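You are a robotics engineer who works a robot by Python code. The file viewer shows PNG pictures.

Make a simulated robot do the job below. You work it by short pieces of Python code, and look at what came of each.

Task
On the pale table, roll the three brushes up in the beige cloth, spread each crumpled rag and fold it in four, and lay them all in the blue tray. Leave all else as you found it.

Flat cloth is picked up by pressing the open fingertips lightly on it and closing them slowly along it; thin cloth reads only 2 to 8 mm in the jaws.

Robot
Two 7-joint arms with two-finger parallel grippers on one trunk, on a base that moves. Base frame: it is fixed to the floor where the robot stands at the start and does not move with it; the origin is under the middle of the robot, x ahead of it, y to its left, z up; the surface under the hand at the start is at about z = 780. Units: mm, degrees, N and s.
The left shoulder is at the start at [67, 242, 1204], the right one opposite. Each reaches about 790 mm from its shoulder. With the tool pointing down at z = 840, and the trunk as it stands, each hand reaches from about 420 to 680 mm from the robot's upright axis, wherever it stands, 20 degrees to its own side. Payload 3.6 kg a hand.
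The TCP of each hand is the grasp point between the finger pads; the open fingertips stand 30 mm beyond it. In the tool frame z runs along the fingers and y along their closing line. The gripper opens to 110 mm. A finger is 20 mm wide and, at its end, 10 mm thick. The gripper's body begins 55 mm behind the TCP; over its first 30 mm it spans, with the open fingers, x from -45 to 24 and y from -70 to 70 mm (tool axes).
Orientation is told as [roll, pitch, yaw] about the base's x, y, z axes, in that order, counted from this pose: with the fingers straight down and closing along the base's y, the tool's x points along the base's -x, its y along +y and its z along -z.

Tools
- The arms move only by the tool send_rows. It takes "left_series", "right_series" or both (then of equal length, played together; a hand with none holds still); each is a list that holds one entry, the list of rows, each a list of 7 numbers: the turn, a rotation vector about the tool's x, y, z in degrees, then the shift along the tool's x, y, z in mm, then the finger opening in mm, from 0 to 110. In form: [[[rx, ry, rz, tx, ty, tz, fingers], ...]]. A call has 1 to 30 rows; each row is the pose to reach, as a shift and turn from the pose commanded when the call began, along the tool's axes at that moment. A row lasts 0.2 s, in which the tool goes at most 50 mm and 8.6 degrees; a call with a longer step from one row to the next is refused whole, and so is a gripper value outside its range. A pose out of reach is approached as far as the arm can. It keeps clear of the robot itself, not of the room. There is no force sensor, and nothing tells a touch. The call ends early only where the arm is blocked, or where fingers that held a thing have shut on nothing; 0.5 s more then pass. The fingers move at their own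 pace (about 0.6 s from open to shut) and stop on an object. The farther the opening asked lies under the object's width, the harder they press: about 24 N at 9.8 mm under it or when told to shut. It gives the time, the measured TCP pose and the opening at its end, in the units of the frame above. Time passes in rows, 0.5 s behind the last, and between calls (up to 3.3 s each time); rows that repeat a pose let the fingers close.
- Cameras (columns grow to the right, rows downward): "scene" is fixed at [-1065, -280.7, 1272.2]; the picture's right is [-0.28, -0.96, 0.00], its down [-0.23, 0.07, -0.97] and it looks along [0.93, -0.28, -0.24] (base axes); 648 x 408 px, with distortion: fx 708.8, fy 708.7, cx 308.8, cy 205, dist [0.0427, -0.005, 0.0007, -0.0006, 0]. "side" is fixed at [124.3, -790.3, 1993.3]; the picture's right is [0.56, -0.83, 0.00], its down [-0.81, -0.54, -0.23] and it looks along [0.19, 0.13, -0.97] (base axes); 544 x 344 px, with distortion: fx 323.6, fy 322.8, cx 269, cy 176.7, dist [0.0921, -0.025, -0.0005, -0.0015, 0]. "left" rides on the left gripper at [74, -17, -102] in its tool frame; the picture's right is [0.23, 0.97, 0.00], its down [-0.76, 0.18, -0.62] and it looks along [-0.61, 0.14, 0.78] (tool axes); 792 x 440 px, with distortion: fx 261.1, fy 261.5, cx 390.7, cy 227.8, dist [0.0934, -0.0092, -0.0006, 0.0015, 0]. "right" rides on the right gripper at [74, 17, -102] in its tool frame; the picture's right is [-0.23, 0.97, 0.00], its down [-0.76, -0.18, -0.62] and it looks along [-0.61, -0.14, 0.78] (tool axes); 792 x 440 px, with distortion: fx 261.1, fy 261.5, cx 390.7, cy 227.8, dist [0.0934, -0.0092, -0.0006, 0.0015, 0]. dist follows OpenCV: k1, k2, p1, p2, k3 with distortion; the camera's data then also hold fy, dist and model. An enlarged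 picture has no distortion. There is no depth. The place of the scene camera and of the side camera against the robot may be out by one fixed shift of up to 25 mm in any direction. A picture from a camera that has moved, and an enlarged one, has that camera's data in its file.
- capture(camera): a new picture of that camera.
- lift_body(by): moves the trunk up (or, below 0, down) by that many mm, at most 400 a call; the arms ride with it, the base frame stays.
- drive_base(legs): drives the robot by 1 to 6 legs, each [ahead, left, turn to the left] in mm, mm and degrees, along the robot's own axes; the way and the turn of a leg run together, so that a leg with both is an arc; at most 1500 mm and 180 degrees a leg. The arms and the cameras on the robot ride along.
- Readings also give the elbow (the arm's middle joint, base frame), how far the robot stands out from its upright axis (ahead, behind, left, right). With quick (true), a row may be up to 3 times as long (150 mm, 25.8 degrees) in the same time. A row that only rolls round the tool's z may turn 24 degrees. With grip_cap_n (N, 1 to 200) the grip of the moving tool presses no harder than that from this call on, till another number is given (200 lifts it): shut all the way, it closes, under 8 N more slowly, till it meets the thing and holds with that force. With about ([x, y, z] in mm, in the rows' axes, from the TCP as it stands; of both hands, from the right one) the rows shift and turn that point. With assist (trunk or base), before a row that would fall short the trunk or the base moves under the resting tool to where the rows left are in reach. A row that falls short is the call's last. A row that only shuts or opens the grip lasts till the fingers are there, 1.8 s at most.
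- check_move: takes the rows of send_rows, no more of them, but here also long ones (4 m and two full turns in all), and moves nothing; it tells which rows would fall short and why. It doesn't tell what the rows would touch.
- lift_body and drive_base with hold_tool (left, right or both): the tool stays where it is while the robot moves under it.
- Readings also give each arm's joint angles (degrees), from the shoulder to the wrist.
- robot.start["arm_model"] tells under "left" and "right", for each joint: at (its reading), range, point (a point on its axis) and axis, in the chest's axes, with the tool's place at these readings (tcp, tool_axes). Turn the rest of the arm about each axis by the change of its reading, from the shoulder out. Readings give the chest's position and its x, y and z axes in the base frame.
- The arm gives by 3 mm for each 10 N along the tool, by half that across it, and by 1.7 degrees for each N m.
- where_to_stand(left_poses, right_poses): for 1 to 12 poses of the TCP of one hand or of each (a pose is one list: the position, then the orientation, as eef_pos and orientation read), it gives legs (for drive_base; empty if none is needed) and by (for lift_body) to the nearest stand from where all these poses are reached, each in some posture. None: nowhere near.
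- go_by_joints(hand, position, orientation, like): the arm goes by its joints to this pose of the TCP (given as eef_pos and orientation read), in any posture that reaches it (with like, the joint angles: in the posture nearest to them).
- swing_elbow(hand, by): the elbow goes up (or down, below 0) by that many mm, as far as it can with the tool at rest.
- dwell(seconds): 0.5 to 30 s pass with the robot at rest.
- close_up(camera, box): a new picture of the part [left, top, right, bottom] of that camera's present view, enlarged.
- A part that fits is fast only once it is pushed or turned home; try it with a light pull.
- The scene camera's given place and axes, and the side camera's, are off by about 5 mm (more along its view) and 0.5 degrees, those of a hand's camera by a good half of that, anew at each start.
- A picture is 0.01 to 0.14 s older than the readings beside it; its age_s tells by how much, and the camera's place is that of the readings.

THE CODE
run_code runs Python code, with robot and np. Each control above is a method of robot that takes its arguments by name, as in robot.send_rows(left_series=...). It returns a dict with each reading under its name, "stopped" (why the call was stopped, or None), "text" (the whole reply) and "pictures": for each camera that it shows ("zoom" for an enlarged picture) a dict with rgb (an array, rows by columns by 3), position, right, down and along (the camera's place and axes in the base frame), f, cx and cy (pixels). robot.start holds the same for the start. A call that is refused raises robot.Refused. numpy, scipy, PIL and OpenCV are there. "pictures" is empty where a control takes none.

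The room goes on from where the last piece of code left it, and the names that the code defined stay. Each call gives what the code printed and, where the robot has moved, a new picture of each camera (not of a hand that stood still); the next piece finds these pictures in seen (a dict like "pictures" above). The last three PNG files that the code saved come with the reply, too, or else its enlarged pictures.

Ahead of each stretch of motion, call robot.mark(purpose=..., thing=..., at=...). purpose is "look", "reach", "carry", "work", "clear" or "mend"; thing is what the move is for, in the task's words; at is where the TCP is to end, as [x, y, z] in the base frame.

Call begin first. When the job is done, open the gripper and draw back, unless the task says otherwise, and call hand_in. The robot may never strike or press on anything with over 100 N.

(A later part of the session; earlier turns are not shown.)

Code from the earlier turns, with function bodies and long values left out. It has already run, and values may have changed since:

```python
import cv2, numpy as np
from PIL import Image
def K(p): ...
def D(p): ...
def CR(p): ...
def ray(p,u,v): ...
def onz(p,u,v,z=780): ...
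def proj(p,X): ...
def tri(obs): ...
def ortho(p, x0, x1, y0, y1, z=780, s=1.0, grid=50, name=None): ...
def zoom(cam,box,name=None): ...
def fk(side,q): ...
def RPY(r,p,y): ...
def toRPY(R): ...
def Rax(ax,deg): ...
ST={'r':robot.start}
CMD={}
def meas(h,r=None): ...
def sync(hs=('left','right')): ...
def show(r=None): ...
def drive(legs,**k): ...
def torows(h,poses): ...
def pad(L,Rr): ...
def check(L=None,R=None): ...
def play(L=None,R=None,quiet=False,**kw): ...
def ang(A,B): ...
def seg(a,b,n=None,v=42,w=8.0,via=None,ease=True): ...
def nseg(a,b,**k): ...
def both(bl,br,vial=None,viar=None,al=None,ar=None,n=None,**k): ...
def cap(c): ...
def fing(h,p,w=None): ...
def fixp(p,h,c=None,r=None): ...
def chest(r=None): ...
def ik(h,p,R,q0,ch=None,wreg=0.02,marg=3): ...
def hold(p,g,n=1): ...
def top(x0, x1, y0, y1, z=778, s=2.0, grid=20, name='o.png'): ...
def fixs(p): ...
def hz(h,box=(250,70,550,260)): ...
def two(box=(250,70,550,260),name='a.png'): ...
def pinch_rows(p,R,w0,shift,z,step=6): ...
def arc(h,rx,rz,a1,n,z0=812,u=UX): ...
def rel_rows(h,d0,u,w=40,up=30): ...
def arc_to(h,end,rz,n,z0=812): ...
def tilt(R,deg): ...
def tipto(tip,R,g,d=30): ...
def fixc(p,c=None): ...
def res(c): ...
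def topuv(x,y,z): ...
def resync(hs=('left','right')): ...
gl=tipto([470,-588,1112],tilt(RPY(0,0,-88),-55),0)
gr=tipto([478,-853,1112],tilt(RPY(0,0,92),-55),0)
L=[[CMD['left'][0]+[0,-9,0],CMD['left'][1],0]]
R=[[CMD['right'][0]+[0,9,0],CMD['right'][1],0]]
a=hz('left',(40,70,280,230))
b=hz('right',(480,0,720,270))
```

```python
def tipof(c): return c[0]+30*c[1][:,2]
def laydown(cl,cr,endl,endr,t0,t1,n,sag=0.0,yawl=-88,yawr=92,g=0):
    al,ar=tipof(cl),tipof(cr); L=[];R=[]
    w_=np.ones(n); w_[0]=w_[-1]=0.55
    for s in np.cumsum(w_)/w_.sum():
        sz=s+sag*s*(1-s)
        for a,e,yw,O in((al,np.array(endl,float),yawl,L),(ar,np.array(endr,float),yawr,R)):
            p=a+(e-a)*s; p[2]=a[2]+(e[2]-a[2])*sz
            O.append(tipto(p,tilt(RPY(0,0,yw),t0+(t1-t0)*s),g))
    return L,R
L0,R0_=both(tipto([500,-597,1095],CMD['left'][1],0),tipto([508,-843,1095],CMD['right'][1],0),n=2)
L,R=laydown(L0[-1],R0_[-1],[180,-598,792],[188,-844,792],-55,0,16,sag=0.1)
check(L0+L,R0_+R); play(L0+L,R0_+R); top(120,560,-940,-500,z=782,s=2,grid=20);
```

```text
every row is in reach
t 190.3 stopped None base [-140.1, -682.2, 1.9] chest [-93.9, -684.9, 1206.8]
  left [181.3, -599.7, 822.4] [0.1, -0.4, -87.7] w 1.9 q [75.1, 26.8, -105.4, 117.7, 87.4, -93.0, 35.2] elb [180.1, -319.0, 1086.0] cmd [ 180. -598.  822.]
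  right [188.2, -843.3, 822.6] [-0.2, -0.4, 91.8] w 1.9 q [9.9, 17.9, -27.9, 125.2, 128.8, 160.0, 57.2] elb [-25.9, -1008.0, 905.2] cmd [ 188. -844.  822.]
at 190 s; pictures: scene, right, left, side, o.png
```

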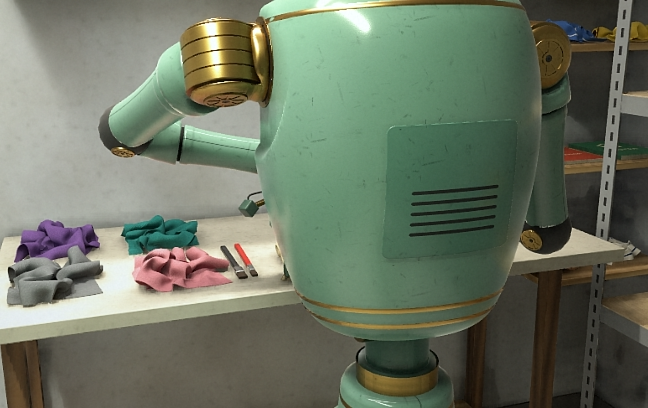

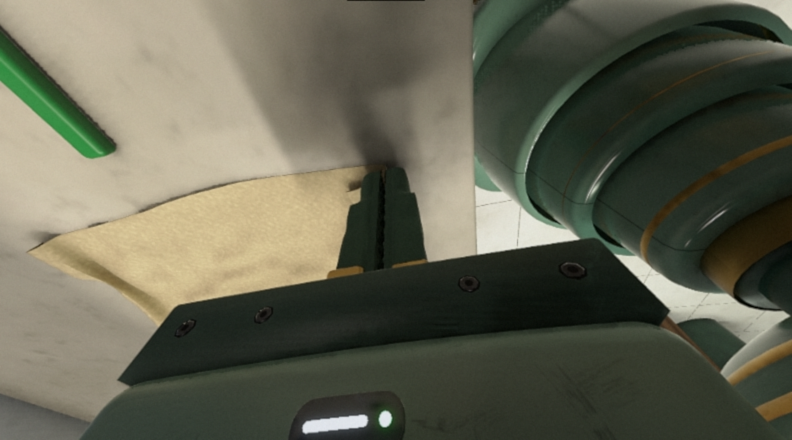

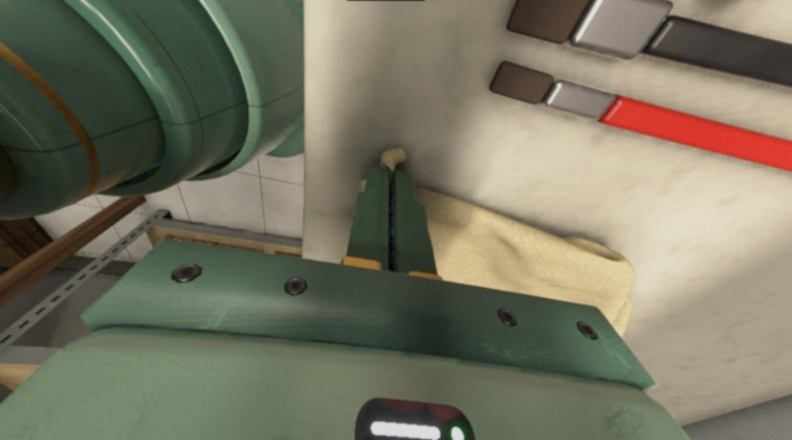

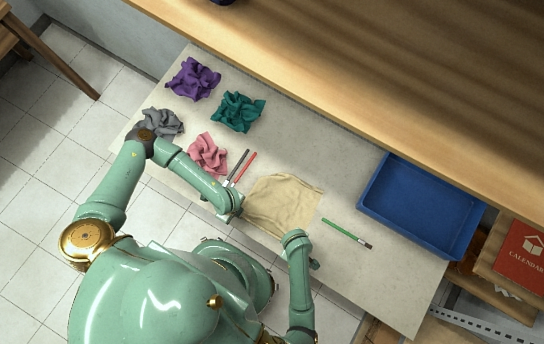

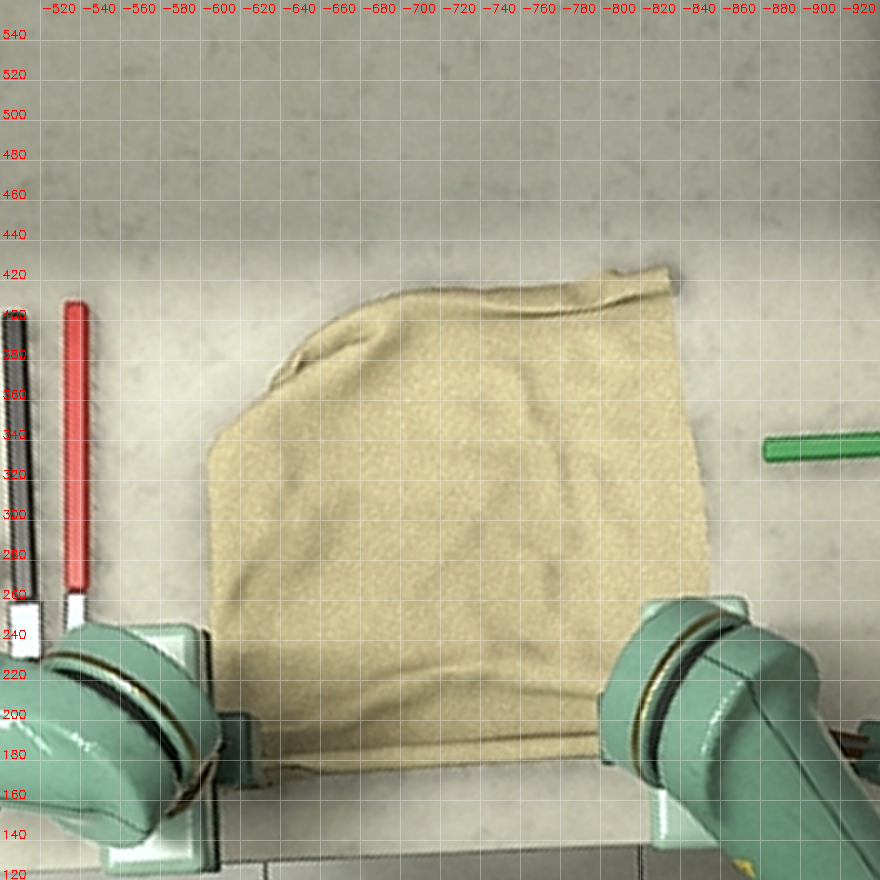

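```python
resync()
gl=tipto([362,-599,1102],tilt(RPY(0,0,-88),-58),0); gr=tipto([370,-843,1102],tilt(RPY(0,0,92),-58),0)
L,R=both(gl,gr,vial=[[290,-599,930]],viar=[[298,-843,930]],v=34)
L2,R2=laydown(L[-1],R[-1],[632,-597,812],[640,-841,812],-58,-58,13,sag=0.1)
check(L+L2,R+R2)
```

```text
left hand would fall short: row 24 (row 24: the arm is stretched; short by 15.0 mm and 0.0 degrees; the last pose is in reach with the trunk moved by -100.0 mm; with assist the robot looks for a place from which the rows are in reach)
at 190 s; pictures: scene, side
```

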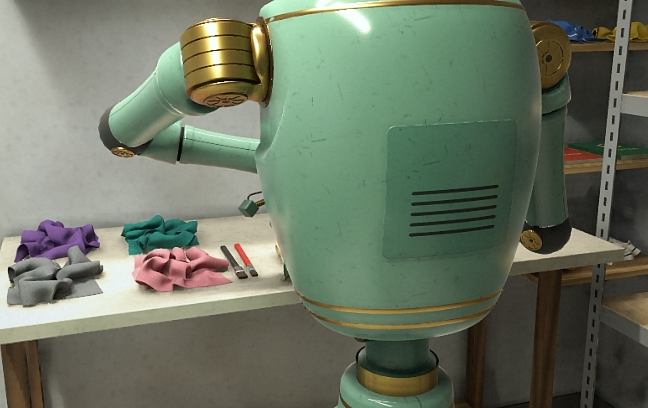

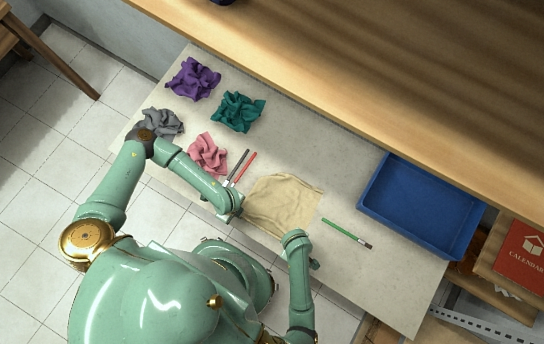

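```python
gl=tipto([330,-599,1102],tilt(RPY(0,0,-88),-55),0); gr=tipto([338,-843,1102],tilt(RPY(0,0,92),-55),0)
L,R=both(gl,gr,vial=[[280,-599,930]],viar=[[288,-843,930]],v=34)
L2,R2=laydown(L[-1],R[-1],[612,-597,815],[620,-841,815],-55,-58,13,sag=0.1)
r=check(L+L2,R+R2)
if 'every row' in r['text']:
    play(L,R); a=hz('left',(0,30,400,280)); b=hz('right',(392,0,792,280))
    Image.fromarray(np.hstack([a['rgb'][:440],b['rgb'][:440]])).save('a.png'); top(240,560,-900,-500,z=785,s=2.5,grid=20);
```

```text
every row is in reach
t 193.1 stopped None base [-140.1, -682.2, 1.9] chest [-94.0, -685.1, 1206.9]
  left [304.7, -601.8, 1118.5] [54.9, 0.4, -88.5] w 1.9 q [112.4, 25.5, -98.0, 135.0, 88.4, -121.4, 60.2] elb [198.9, -325.0, 1276.2] cmd [ 305.4 -599.8 1119.2]
  right [316.1, -840.9, 1118.9] [-54.6, 0.6, 92.0] w 1.9 q [55.7, 30.3, -39.6, 143.7, 129.6, 160.4, 73.5] elb [160.1, -1060.1, 1036.0] cmd [ 313.4 -843.8 1119.2]
at 194 s; pictures: scene, right, left, side, a.png, o.png
```

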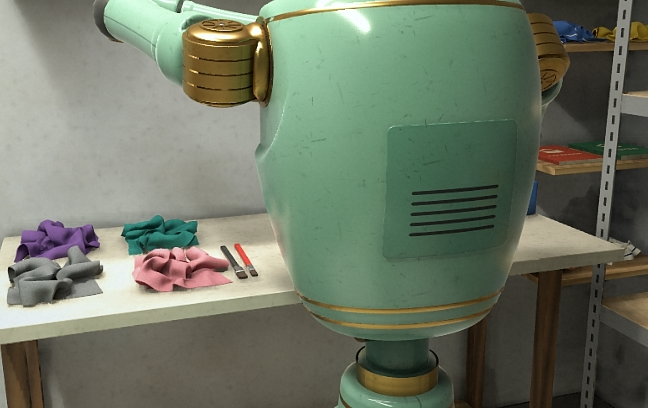

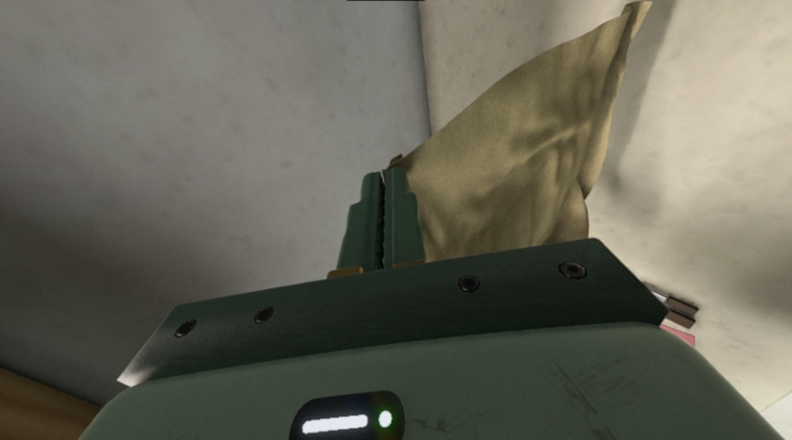

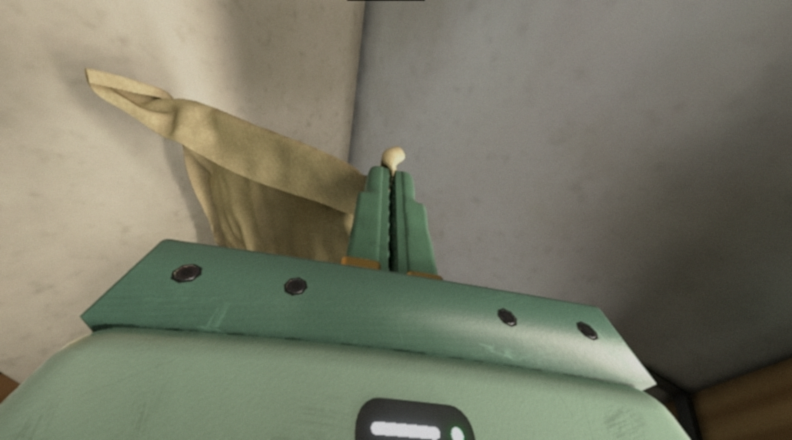

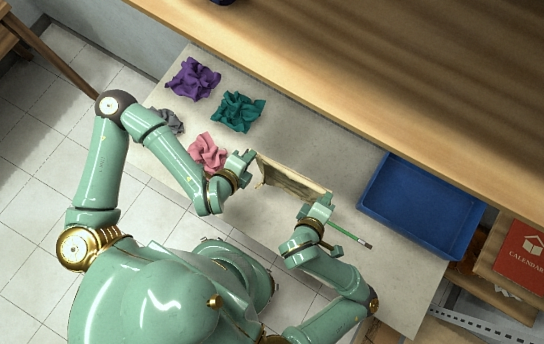

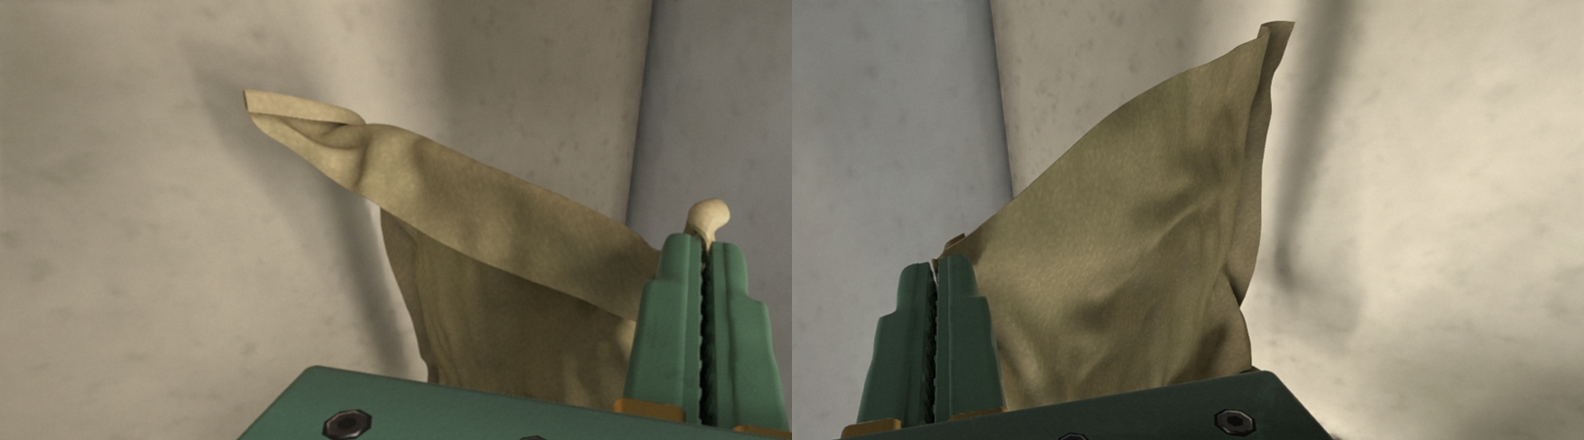

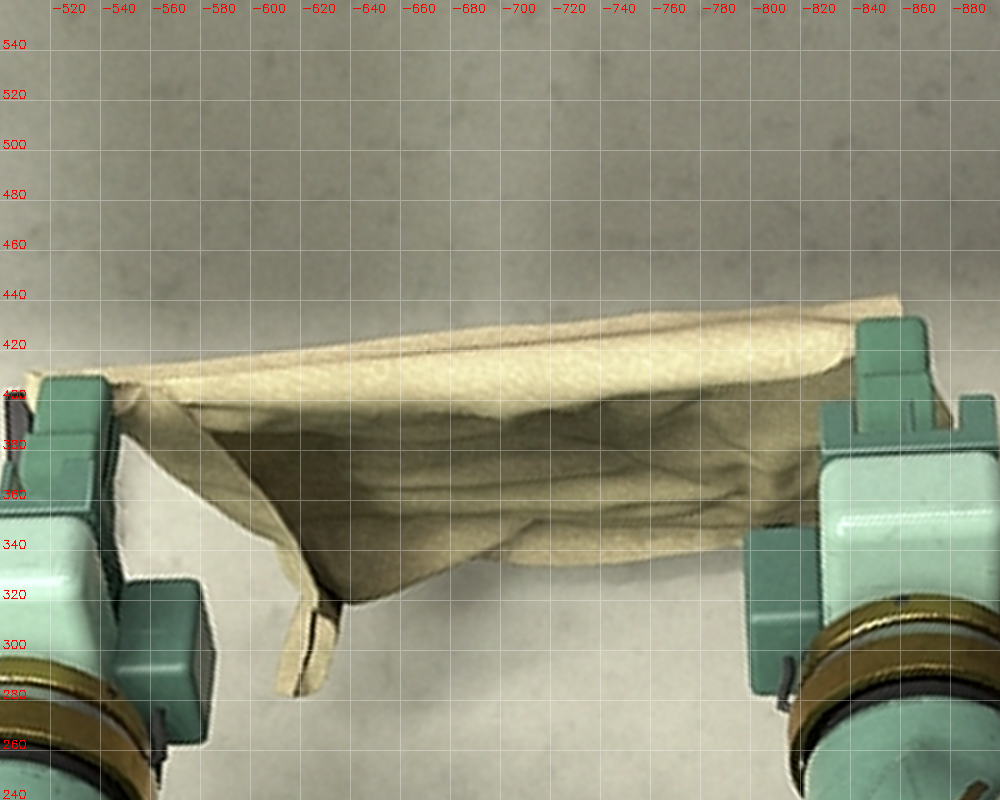

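```python
L2,R2=laydown(CMD['left'],CMD['right'],[612,-600,815],[620,-836,815],-55,-58,14,sag=0.05)
play(L2,R2); top(240,680,-940,-500,z=782,s=2.2,grid=20);
```

```text
t 199.6 stopped None base [-140.1, -682.2, 1.9] chest [-93.8, -684.7, 1207.2]
  left [585.9, -601.2, 829.0] [57.9, 0.1, -88.2] w 1.9 q [73.6, -7.1, -113.9, 23.7, 30.6, -33.3, 12.9] elb [195.2, -498.9, 1070.1] cmd [ 586.6 -600.8  830.9]
  right [593.7, -836.4, 827.7] [-57.6, 0.8, 92.1] w 1.9 q [47.6, -2.4, -12.8, 45.0, 158.6, 33.7, 103.4] elb [154.9, -899.9, 985.0] cmd [ 594.6 -836.8  830.9]
at 200 s; pictures: scene, right, left, side, o.png
```

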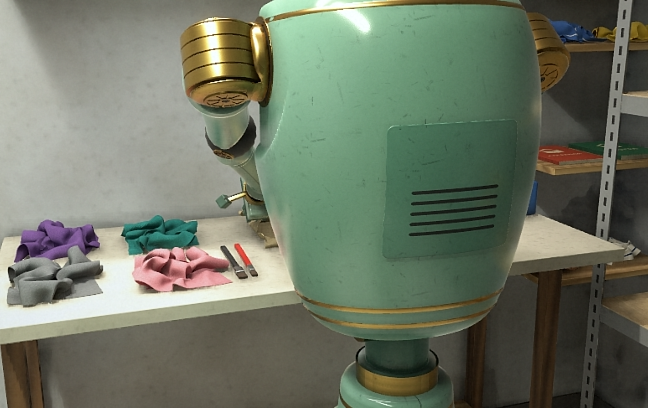

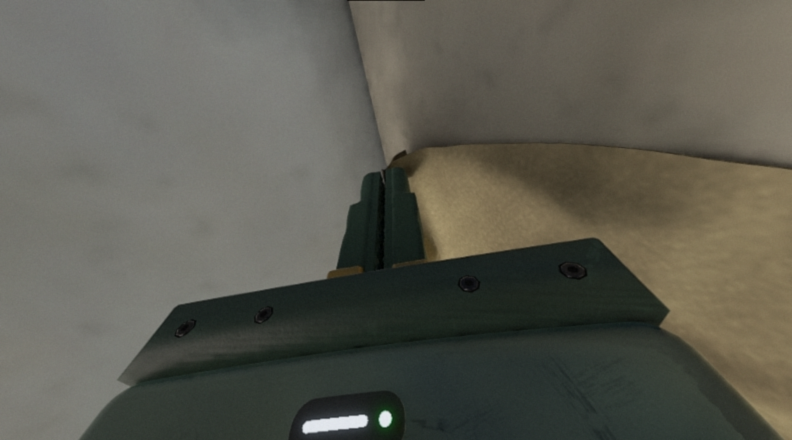

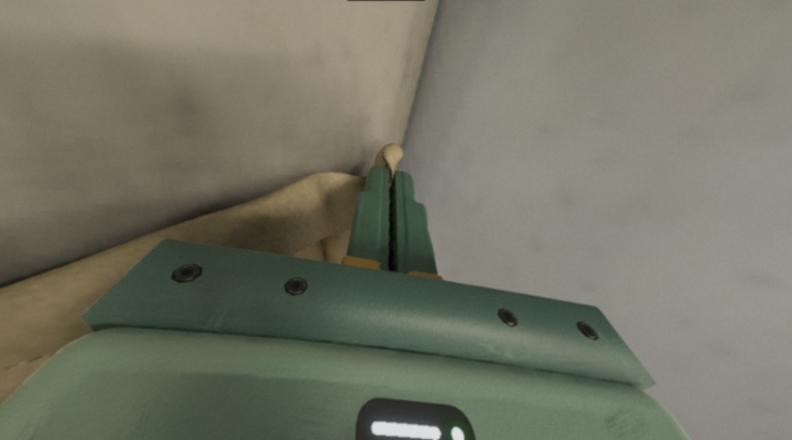

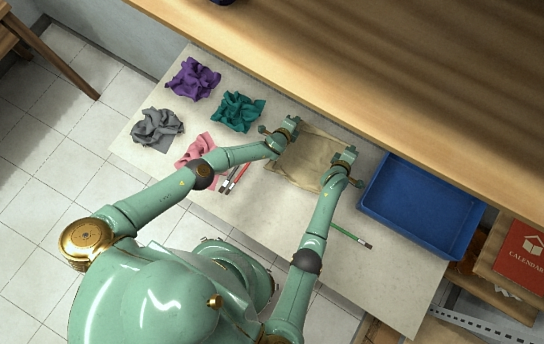

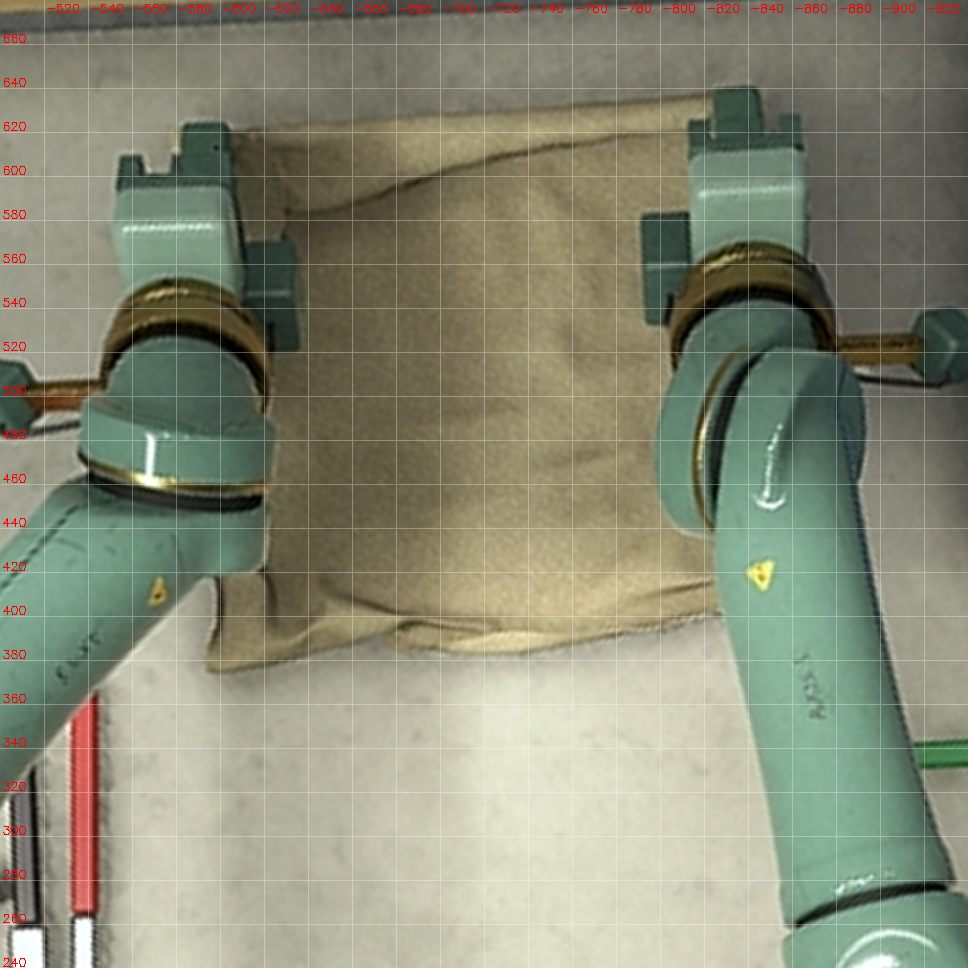

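```python
resync()
robot.mark(purpose='mend',thing='beige cloth',at=[400,-850,900])
l,r_=CMD['left'],CMD['right']
L=[[l[0]+[2,0,0],l[1],16],[l[0]+[0,0,14],l[1],30]]; R=[[r_[0]+[2,0,0],r_[1],16],[r_[0]+[0,0,14],r_[1],30]]
L2,R2=both([np.array([340,-560,900.]),RPY(0,0,-88),36],[np.array([350,-890,895.]),RPY(0,0,92),36],al=L[-1],ar=R[-1],vial=[[530,-590,920]],viar=[[540,-850,920]])
play(L+L2,R+R2); top(300,680,-900,-540,z=782,s=2.6,grid=20); two((250,20,700,290))
a=hz('left',(330,30,650,250)); b=hz('right',(140,30,460,250)); Image.fromarray(np.hstack([a['rgb'][:440],b['rgb'][:440]])).save('a.png')
```

```text
t 202.9 stopped None base [-140.1, -682.2, 1.9] chest [-93.8, -684.9, 1206.5]
  left [339.4, -560.1, 899.8] [0.0, 0.1, -88.2] w 35.9 q [96.8, 25.7, -110.0, 94.1, 111.6, -82.8, 2.7] elb [207.0, -323.1, 1190.9] cmd [ 340. -560.  900.]
  right [350.1, -890.3, 894.9] [0.0, -0.2, 92.0] w 35.9 q [40.4, 21.7, -26.2, 99.0, 142.9, 162.8, 48.4] elb [119.1, -1023.0, 970.9] cmd [ 350. -890.  895.]
at 203 s; pictures: scene, right, left, side, o.png, a.png
```

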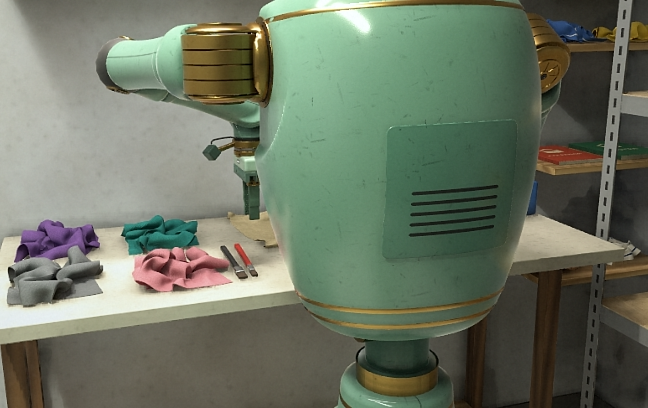

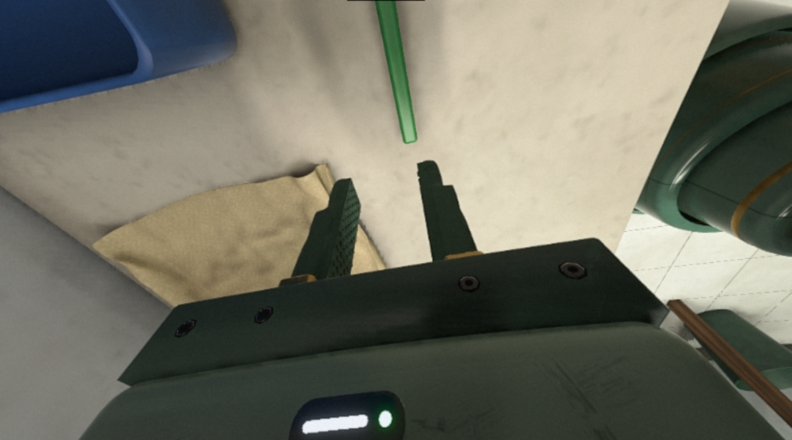

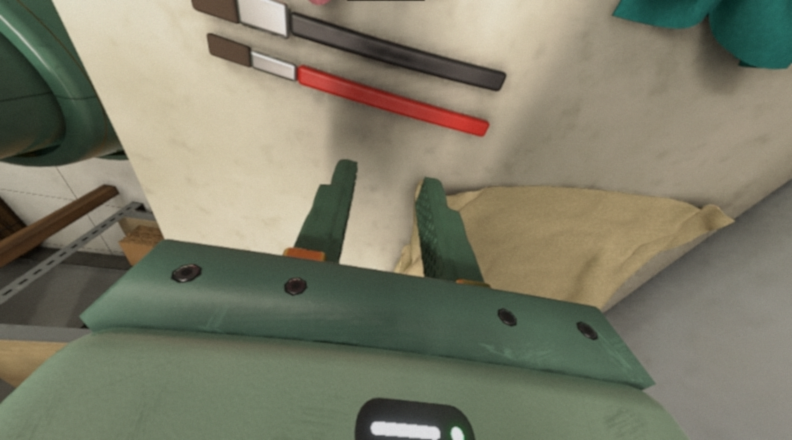

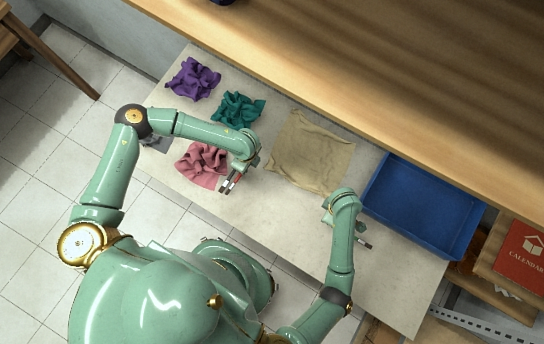

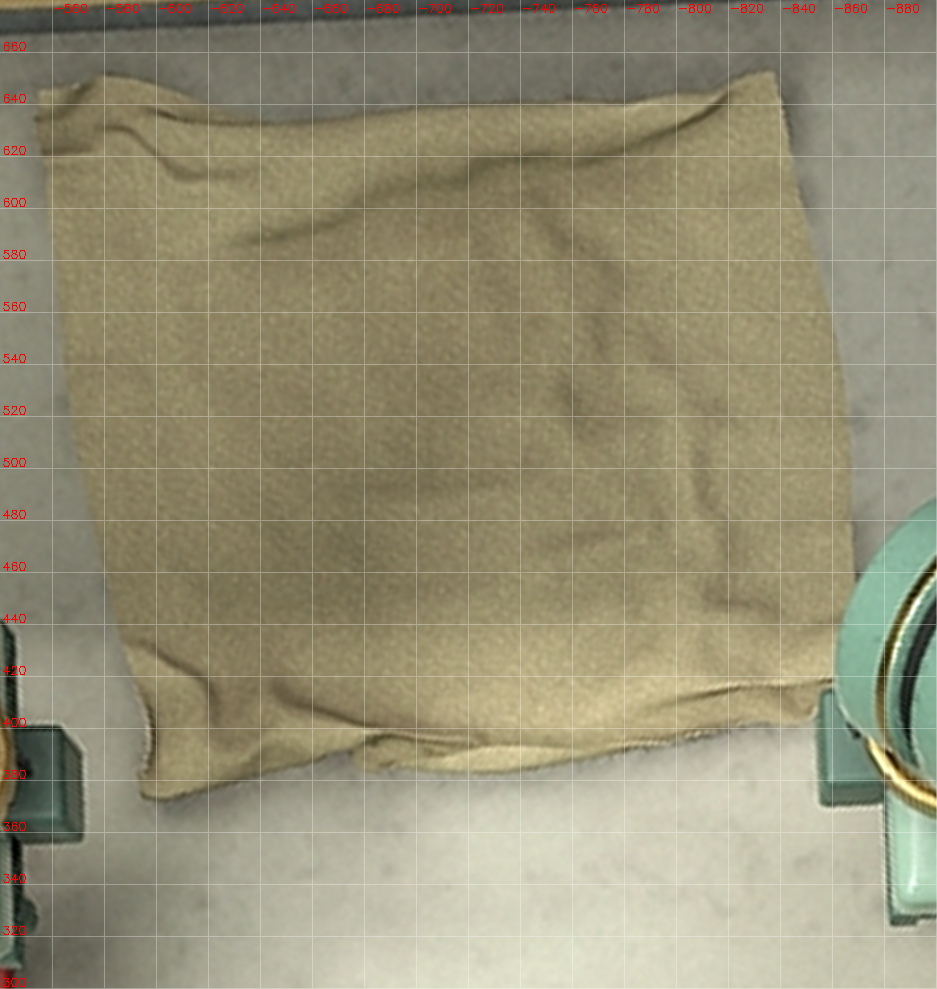

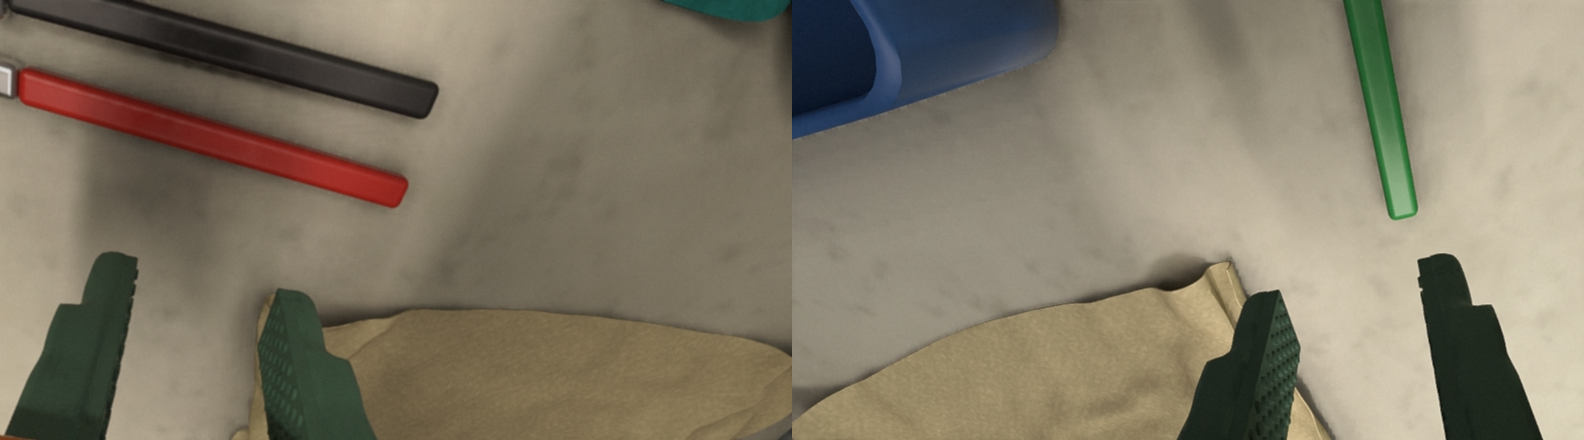

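```python
def enh(name='o.png',k=3):
    im=np.array(Image.open(name)).astype(np.float32); g=cv2.GaussianBlur(im,(0,0),1.3); g2=cv2.GaussianBlur(im,(0,0),14)
    return np.clip(150+(g-g2)*k+(g2-150)*0.6,0,255).astype(np.uint8)
top(355,455,-740,-570,z=785,s=8,grid=0); a=enh(); top(355,455,-880,-710,z=785,s=8,grid=0); b=enh()
Image.fromarray(a).save('o.png'); Image.fromarray(b).save('b.png'); zs=zoom('scene',[220,205,290,260],'c.png')
```

```text
at 203 s; pictures: o.png, b.png, c.png
```

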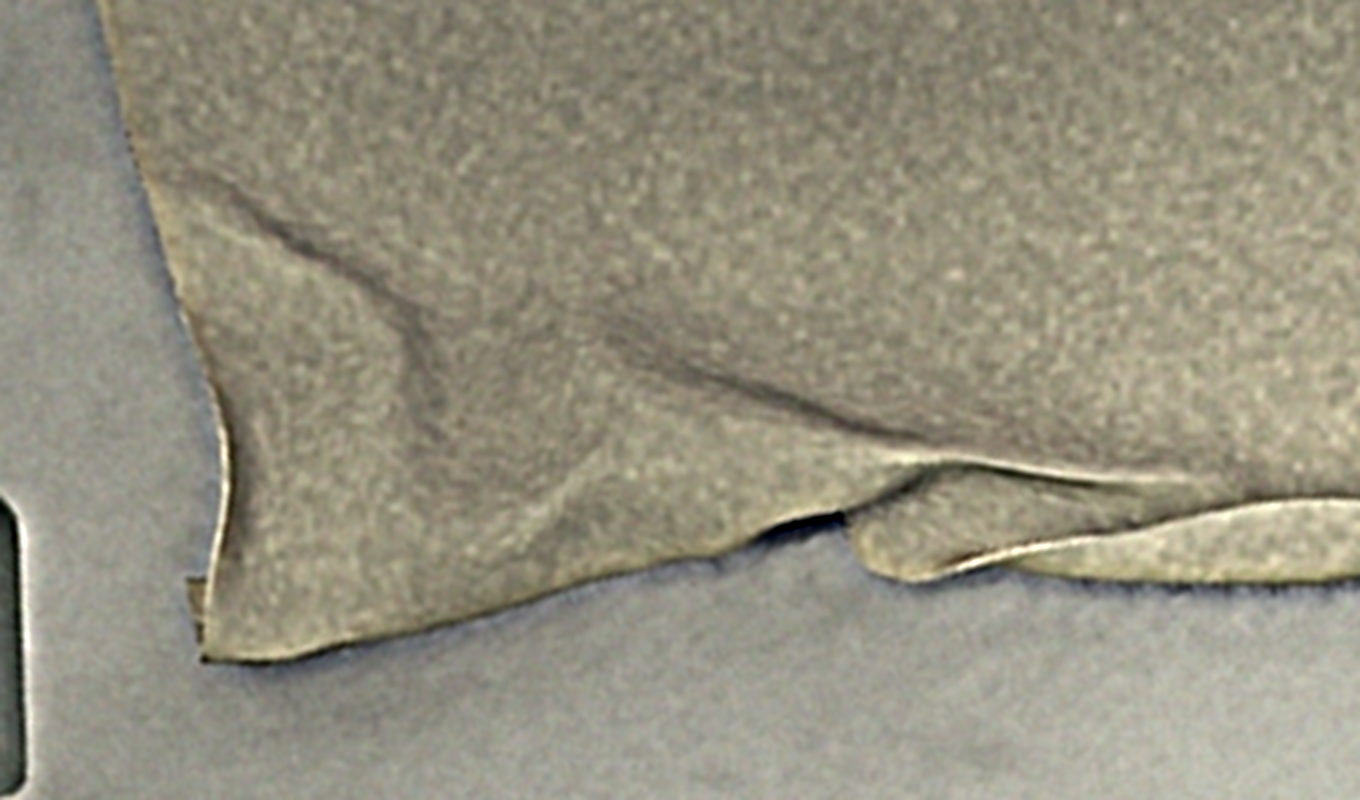

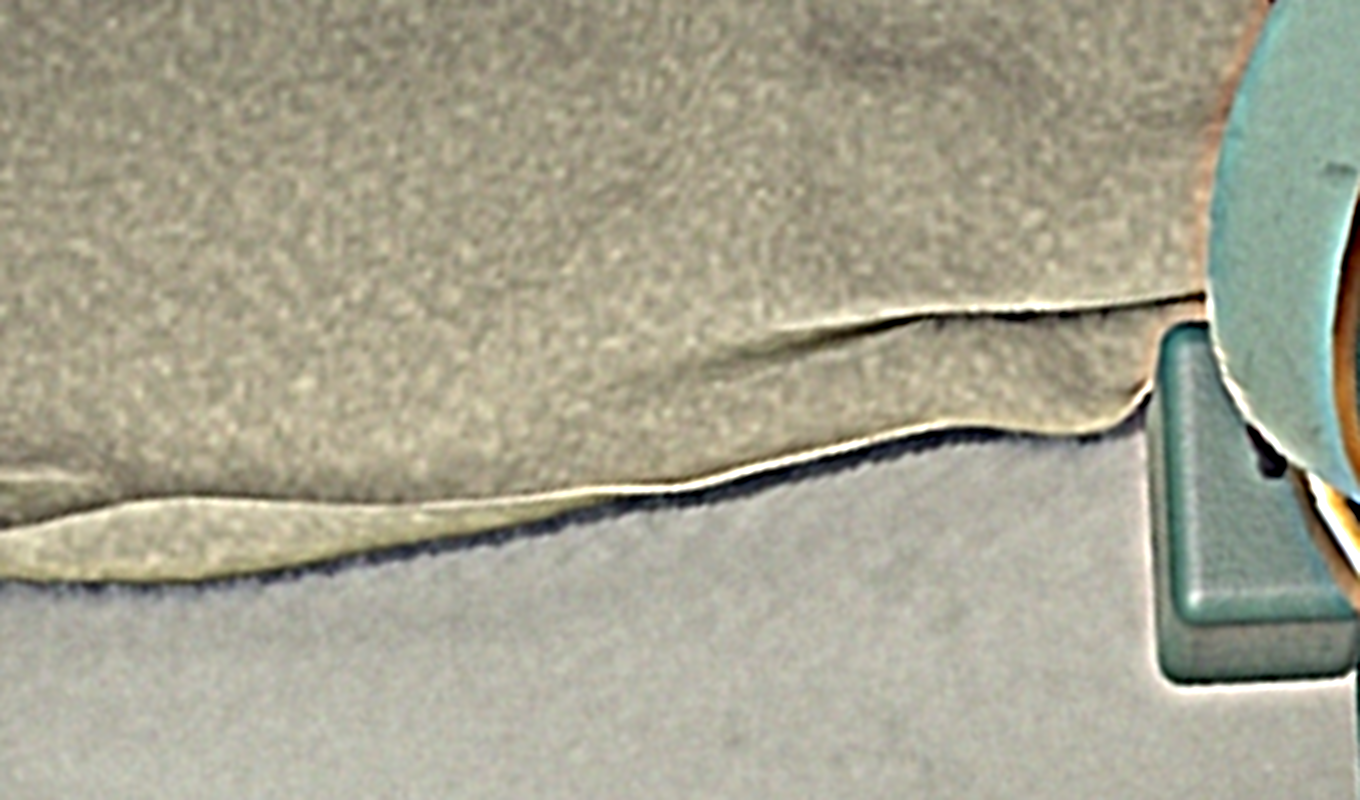

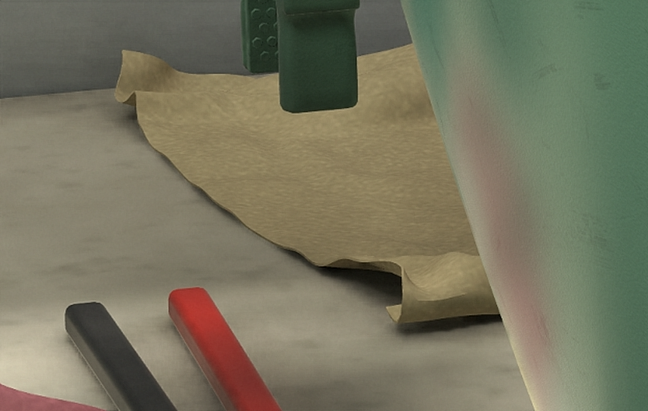

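```python
resync()
gl=[np.array([440,-622,811.5]),RPY(0,0,-86),30]; gr=[np.array([455,-825,808.5]),RPY(0,0,94),30]
L,R=both([gl[0]+[0,0,6],gl[1],30],[gr[0]+[0,0,6],gr[1],30],vial=[gl[0]+[0,0,70]],viar=[gr[0]+[0,0,70]],v=36)
L+=[gl,gl]; R+=[gr,gr]
el=[np.array([245,-632,810.]),RPY(0,0,-88),30]; er=[np.array([247,-835,809.5]),RPY(0,0,92),30]
L2,R2=both(el,er,al=gl,ar=gr,v=28)
check(L+L2,R+R2); play(L,R); play(L2,R2); top(150,520,-900,-540,z=782,s=2.4,grid=20);
```

```text
every row is in reach
t 204.9 stopped None base [-140.1, -682.2, 1.9] chest [-94.7, -684.8, 1207.1]
  left [440.4, -621.8, 814.0] [0.1, 0.2, -86.2] w 29.7 q [80.6, -2.5, -103.6, 36.5, 113.1, -81.7, -23.5] elb [214.1, -474.9, 1108.0] cmd [ 440.  -622.   811.5]
  right [455.1, -825.3, 810.0] [-0.1, 0.1, 94.0] w 29.7 q [52.5, -5.9, -7.7, 49.3, 142.5, 116.1, 58.8] elb [170.9, -881.9, 1005.8] cmd [ 455.  -825.   808.5]
t 207.1 stopped None base [-140.0, -682.2, 1.9] chest [-94.3, -684.8, 1206.9]
  left [246.9, -632.5, 812.8] [0.2, 0.0, -87.7] w 29.7 q [88.5, 14.4, -118.0, 100.4, 94.7, -73.5, 23.1] elb [219.1, -381.1, 1142.9] cmd [ 245. -632.  810.]
  right [248.2, -834.5, 811.6] [-0.2, -0.1, 91.8] w 29.7 q [17.6, 12.7, -26.1, 111.9, 133.6, 152.3, 58.1] elb [14.8, -979.0, 907.1] cmd [ 247.  -835.   809.5]
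at 207 s; pictures: scene, right, left, side, o.png
```

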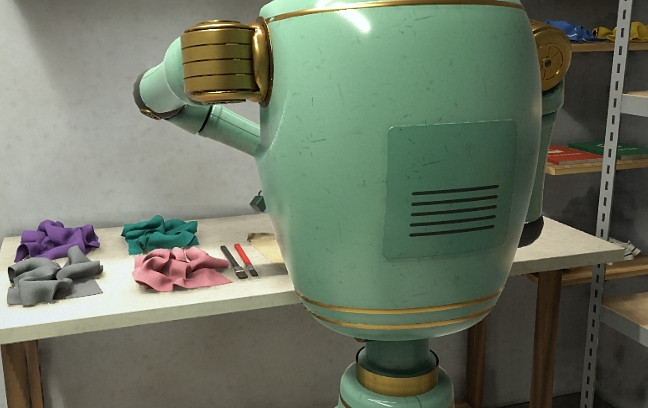

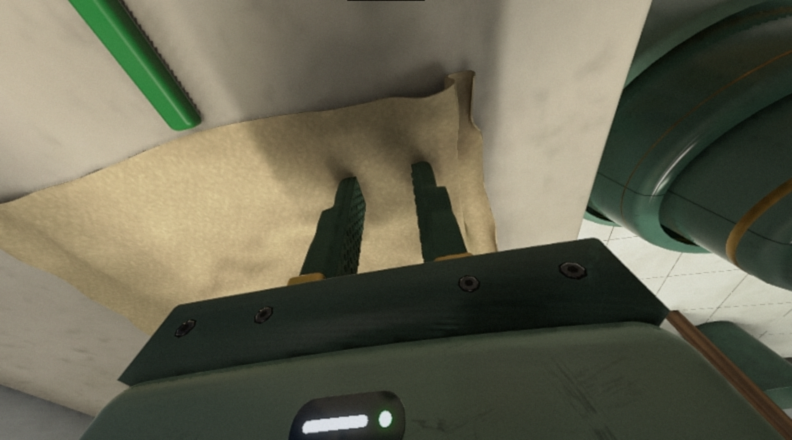

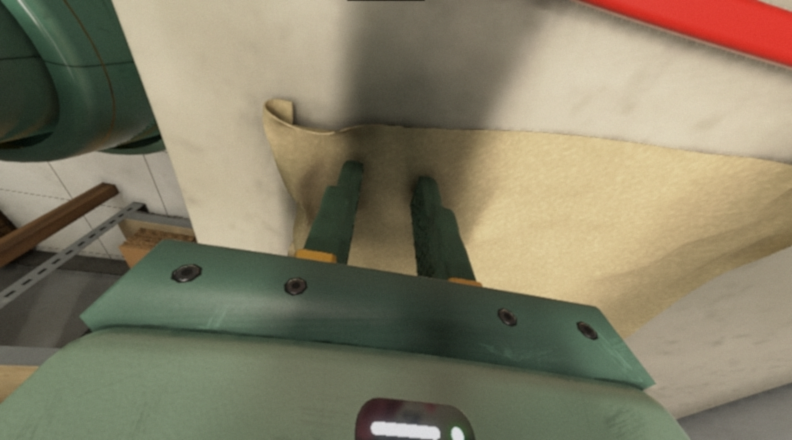

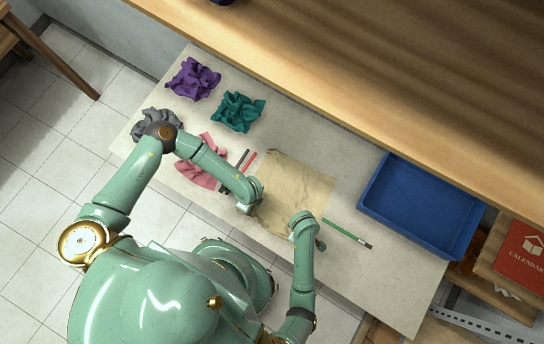

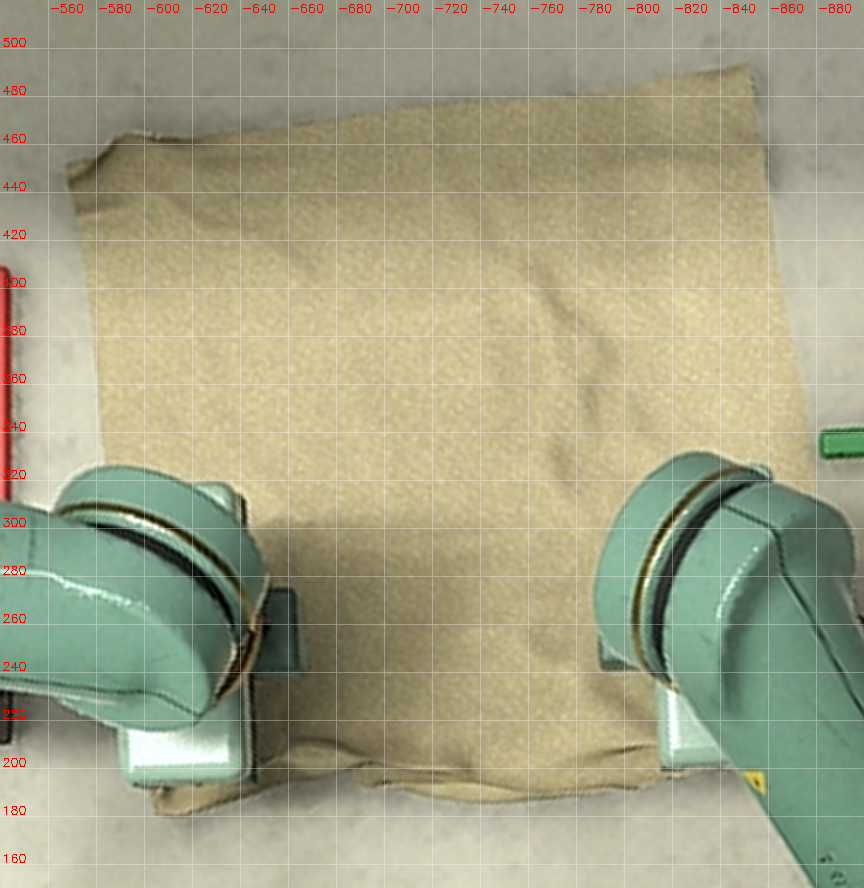

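```python
robot.mark(purpose='reach',thing='green and red brushes',at=[338,-982,810])
l,r_=CMD['left'],CMD['right']
L,R=both([np.array([309,-541,848.]),RPY(0,0,1),26],[np.array([338,-982,845.]),RPY(0,0,92),30],vial=[l[0]+[0,0,70]],viar=[r_[0]+[0,0,70]])
check(L,R); play(L,R); a,b=two((220,0,580,270))
```

```text
every row is in reach
t 210.2 stopped None base [-140.1, -682.2, 1.9] chest [-94.0, -684.9, 1206.9]
  left [309.2, -541.2, 848.8] [0.1, -0.1, 1.0] w 26.7 q [97.2, 26.5, -121.0, 98.6, 103.7, -69.8, 92.1] elb [204.1, -317.0, 1188.0] cmd [ 309. -541.  848.]
  right [338.2, -981.6, 845.8] [-0.2, 0.1, 92.0] w 29.7 q [28.7, 22.7, -9.8, 97.1, 145.5, 149.5, 41.2] elb [68.1, -1038.0, 945.0] cmd [ 338. -982.  845.]
at 210 s; pictures: scene, right, left, side, a.png
```

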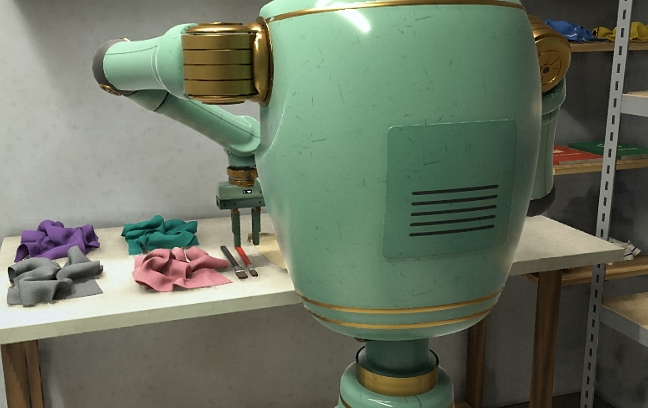

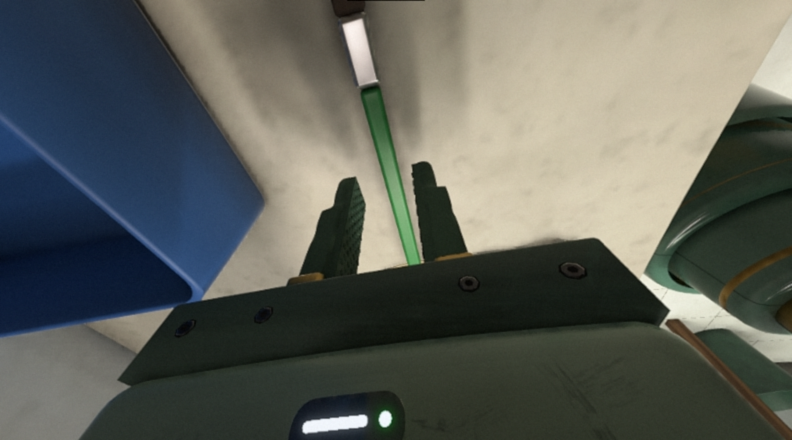

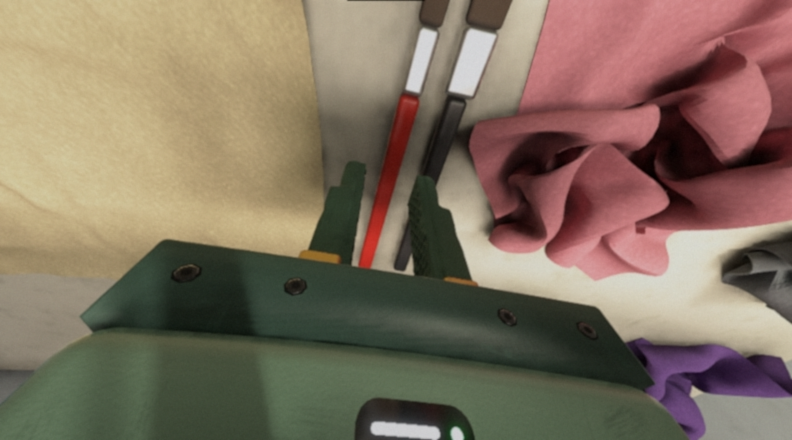

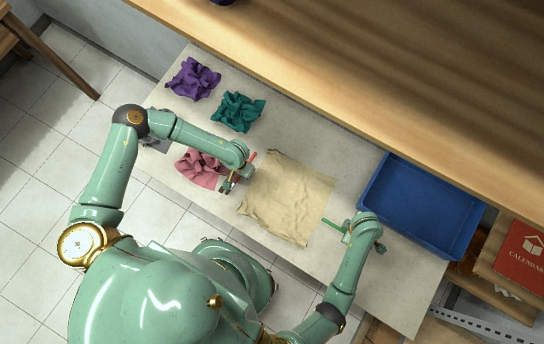

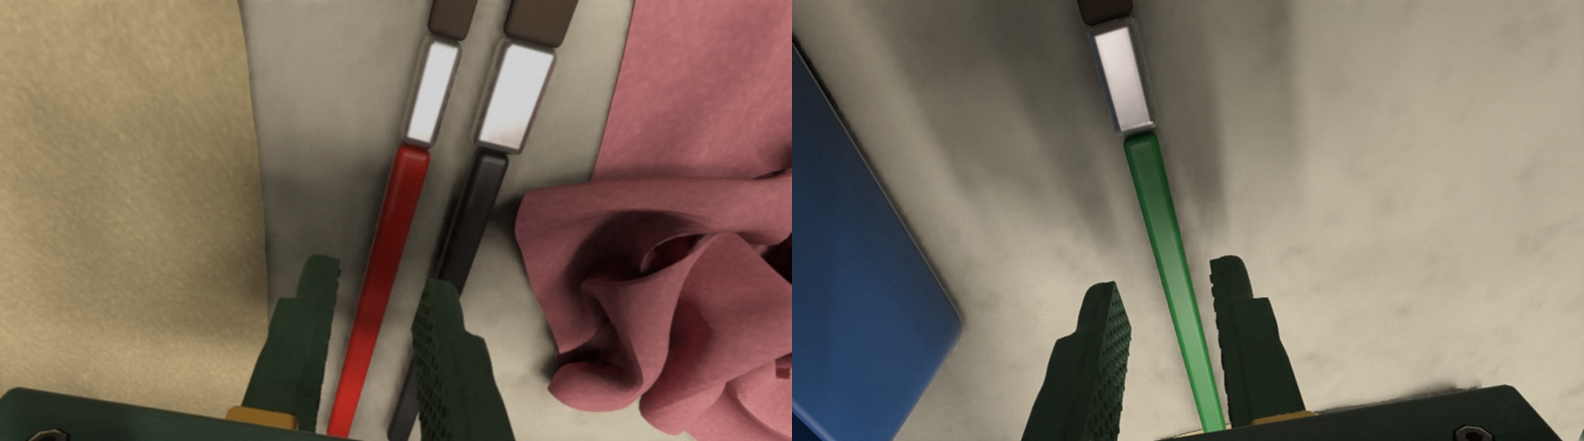

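```python
def axis_from(p,j,e,z=785):
    A,B=onz(p,*j,z),onz(p,*e,z); d=(B-A)/np.linalg.norm(B-A); return A+d*45,d
cr,dr=axis_from(a,(416,146),(345,430),787); cb,db=axis_from(a,(494,154),(400,432),787); cg,dg=axis_from(b,(1141-792,135),(1212-792,428))
print(cr,dr,cb,db,cg,dg)
yl=np.degrees(np.arctan2(dr[1],dr[0])); yr=np.degrees(np.arctan2(dg[1],dg[0]))
gl=[np.array([cr[0],cr[1]-4.5,812.]),RPY(0,0,yl),26]; gr=[np.array([cg[0],cg[1],809.5]),RPY(0,0,yr),30]
L,R=both(gl,gr,n=3)
L+=[[gl[0]+[0,2,0],gl[1],16],[gl[0]+[0,3,0],gl[1],0],[gl[0]+[0,3,0],gl[1],0]]; R+=hold(gr,16)+hold(gr,0,2)
play(L,R)
assert ST['r']['left_grip_width']>7 and ST['r']['right_grip_width']>7
robot.mark(purpose='carry',thing='green brush',at=[292,-733,813])
pr=[np.array([292,-733,814.]),RPY(0,0,94.5),0]
R=seg(CMD['right'],pr,via=[CMD['right'][0]+[0,0,70],pr[0]+[0,0,70]]); R+=hold(pr,22)
R+=seg(R[-1],[np.array([270,-900,880.]),RPY(0,0,94),36],via=[pr[0]+[0,0,70]])
L=seg(CMD['left'],[np.array([300,-545,865.]),RPY(0,0,-20),0],via=[CMD['left'][0]+[0,0,40]],n=6)
play(L,R); top(150,520,-900,-540,z=785,s=2.4,grid=20);
```

```text
[ 314.64236995 -537.19984558  787.        ] [0.99966706 0.02580243 0.        ] [ 310.59839127 -510.54181504  787.        ] [0.99913691 0.04153847 0.        ] [ 338.03334709 -980.17558313  785.        ] [-0.02582955  0.99966636  0.        ]
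t 212.1 stopped None base [-140.1, -682.2, 1.9] chest [-94.5, -685.0, 1208.2]
  left [314.5, -538.9, 813.1] [0.0, -0.1, 1.4] w 11.1 q [92.6, 24.7, -122.0, 93.1, 100.7, -66.1, 89.5] elb [205.0, -325.9, 1166.0] cmd [ 314.6 -538.7  812. ]
  right [338.3, -980.8, 809.2] [-0.3, -0.1, 91.4] w 11.1 q [25.8, 16.7, -5.0, 92.6, 144.6, 140.2, 42.2] elb [57.1, -1008.9, 931.1] cmd [ 338.  -980.2  809.5]
t 215.8 stopped None base [-140.1, -682.2, 1.9] chest [-93.9, -684.9, 1206.9]
  left [299.8, -544.8, 865.4] [0.0, -0.2, -19.9] w 11.1 q [98.7, 27.7, -119.7, 102.4, 104.2, -72.1, 74.3] elb [202.1, -311.2, 1195.9] cmd [ 300. -545.  865.]
  right [271.3, -899.7, 879.9] [-0.1, -0.1, 93.8] w 35.9 q [28.8, 29.8, -27.1, 117.0, 148.2, 162.2, 56.3] elb [62.1, -1066.2, 956.1] cmd [ 270. -900.  880.]
at 216 s; pictures: scene, right, left, side, o.png
```

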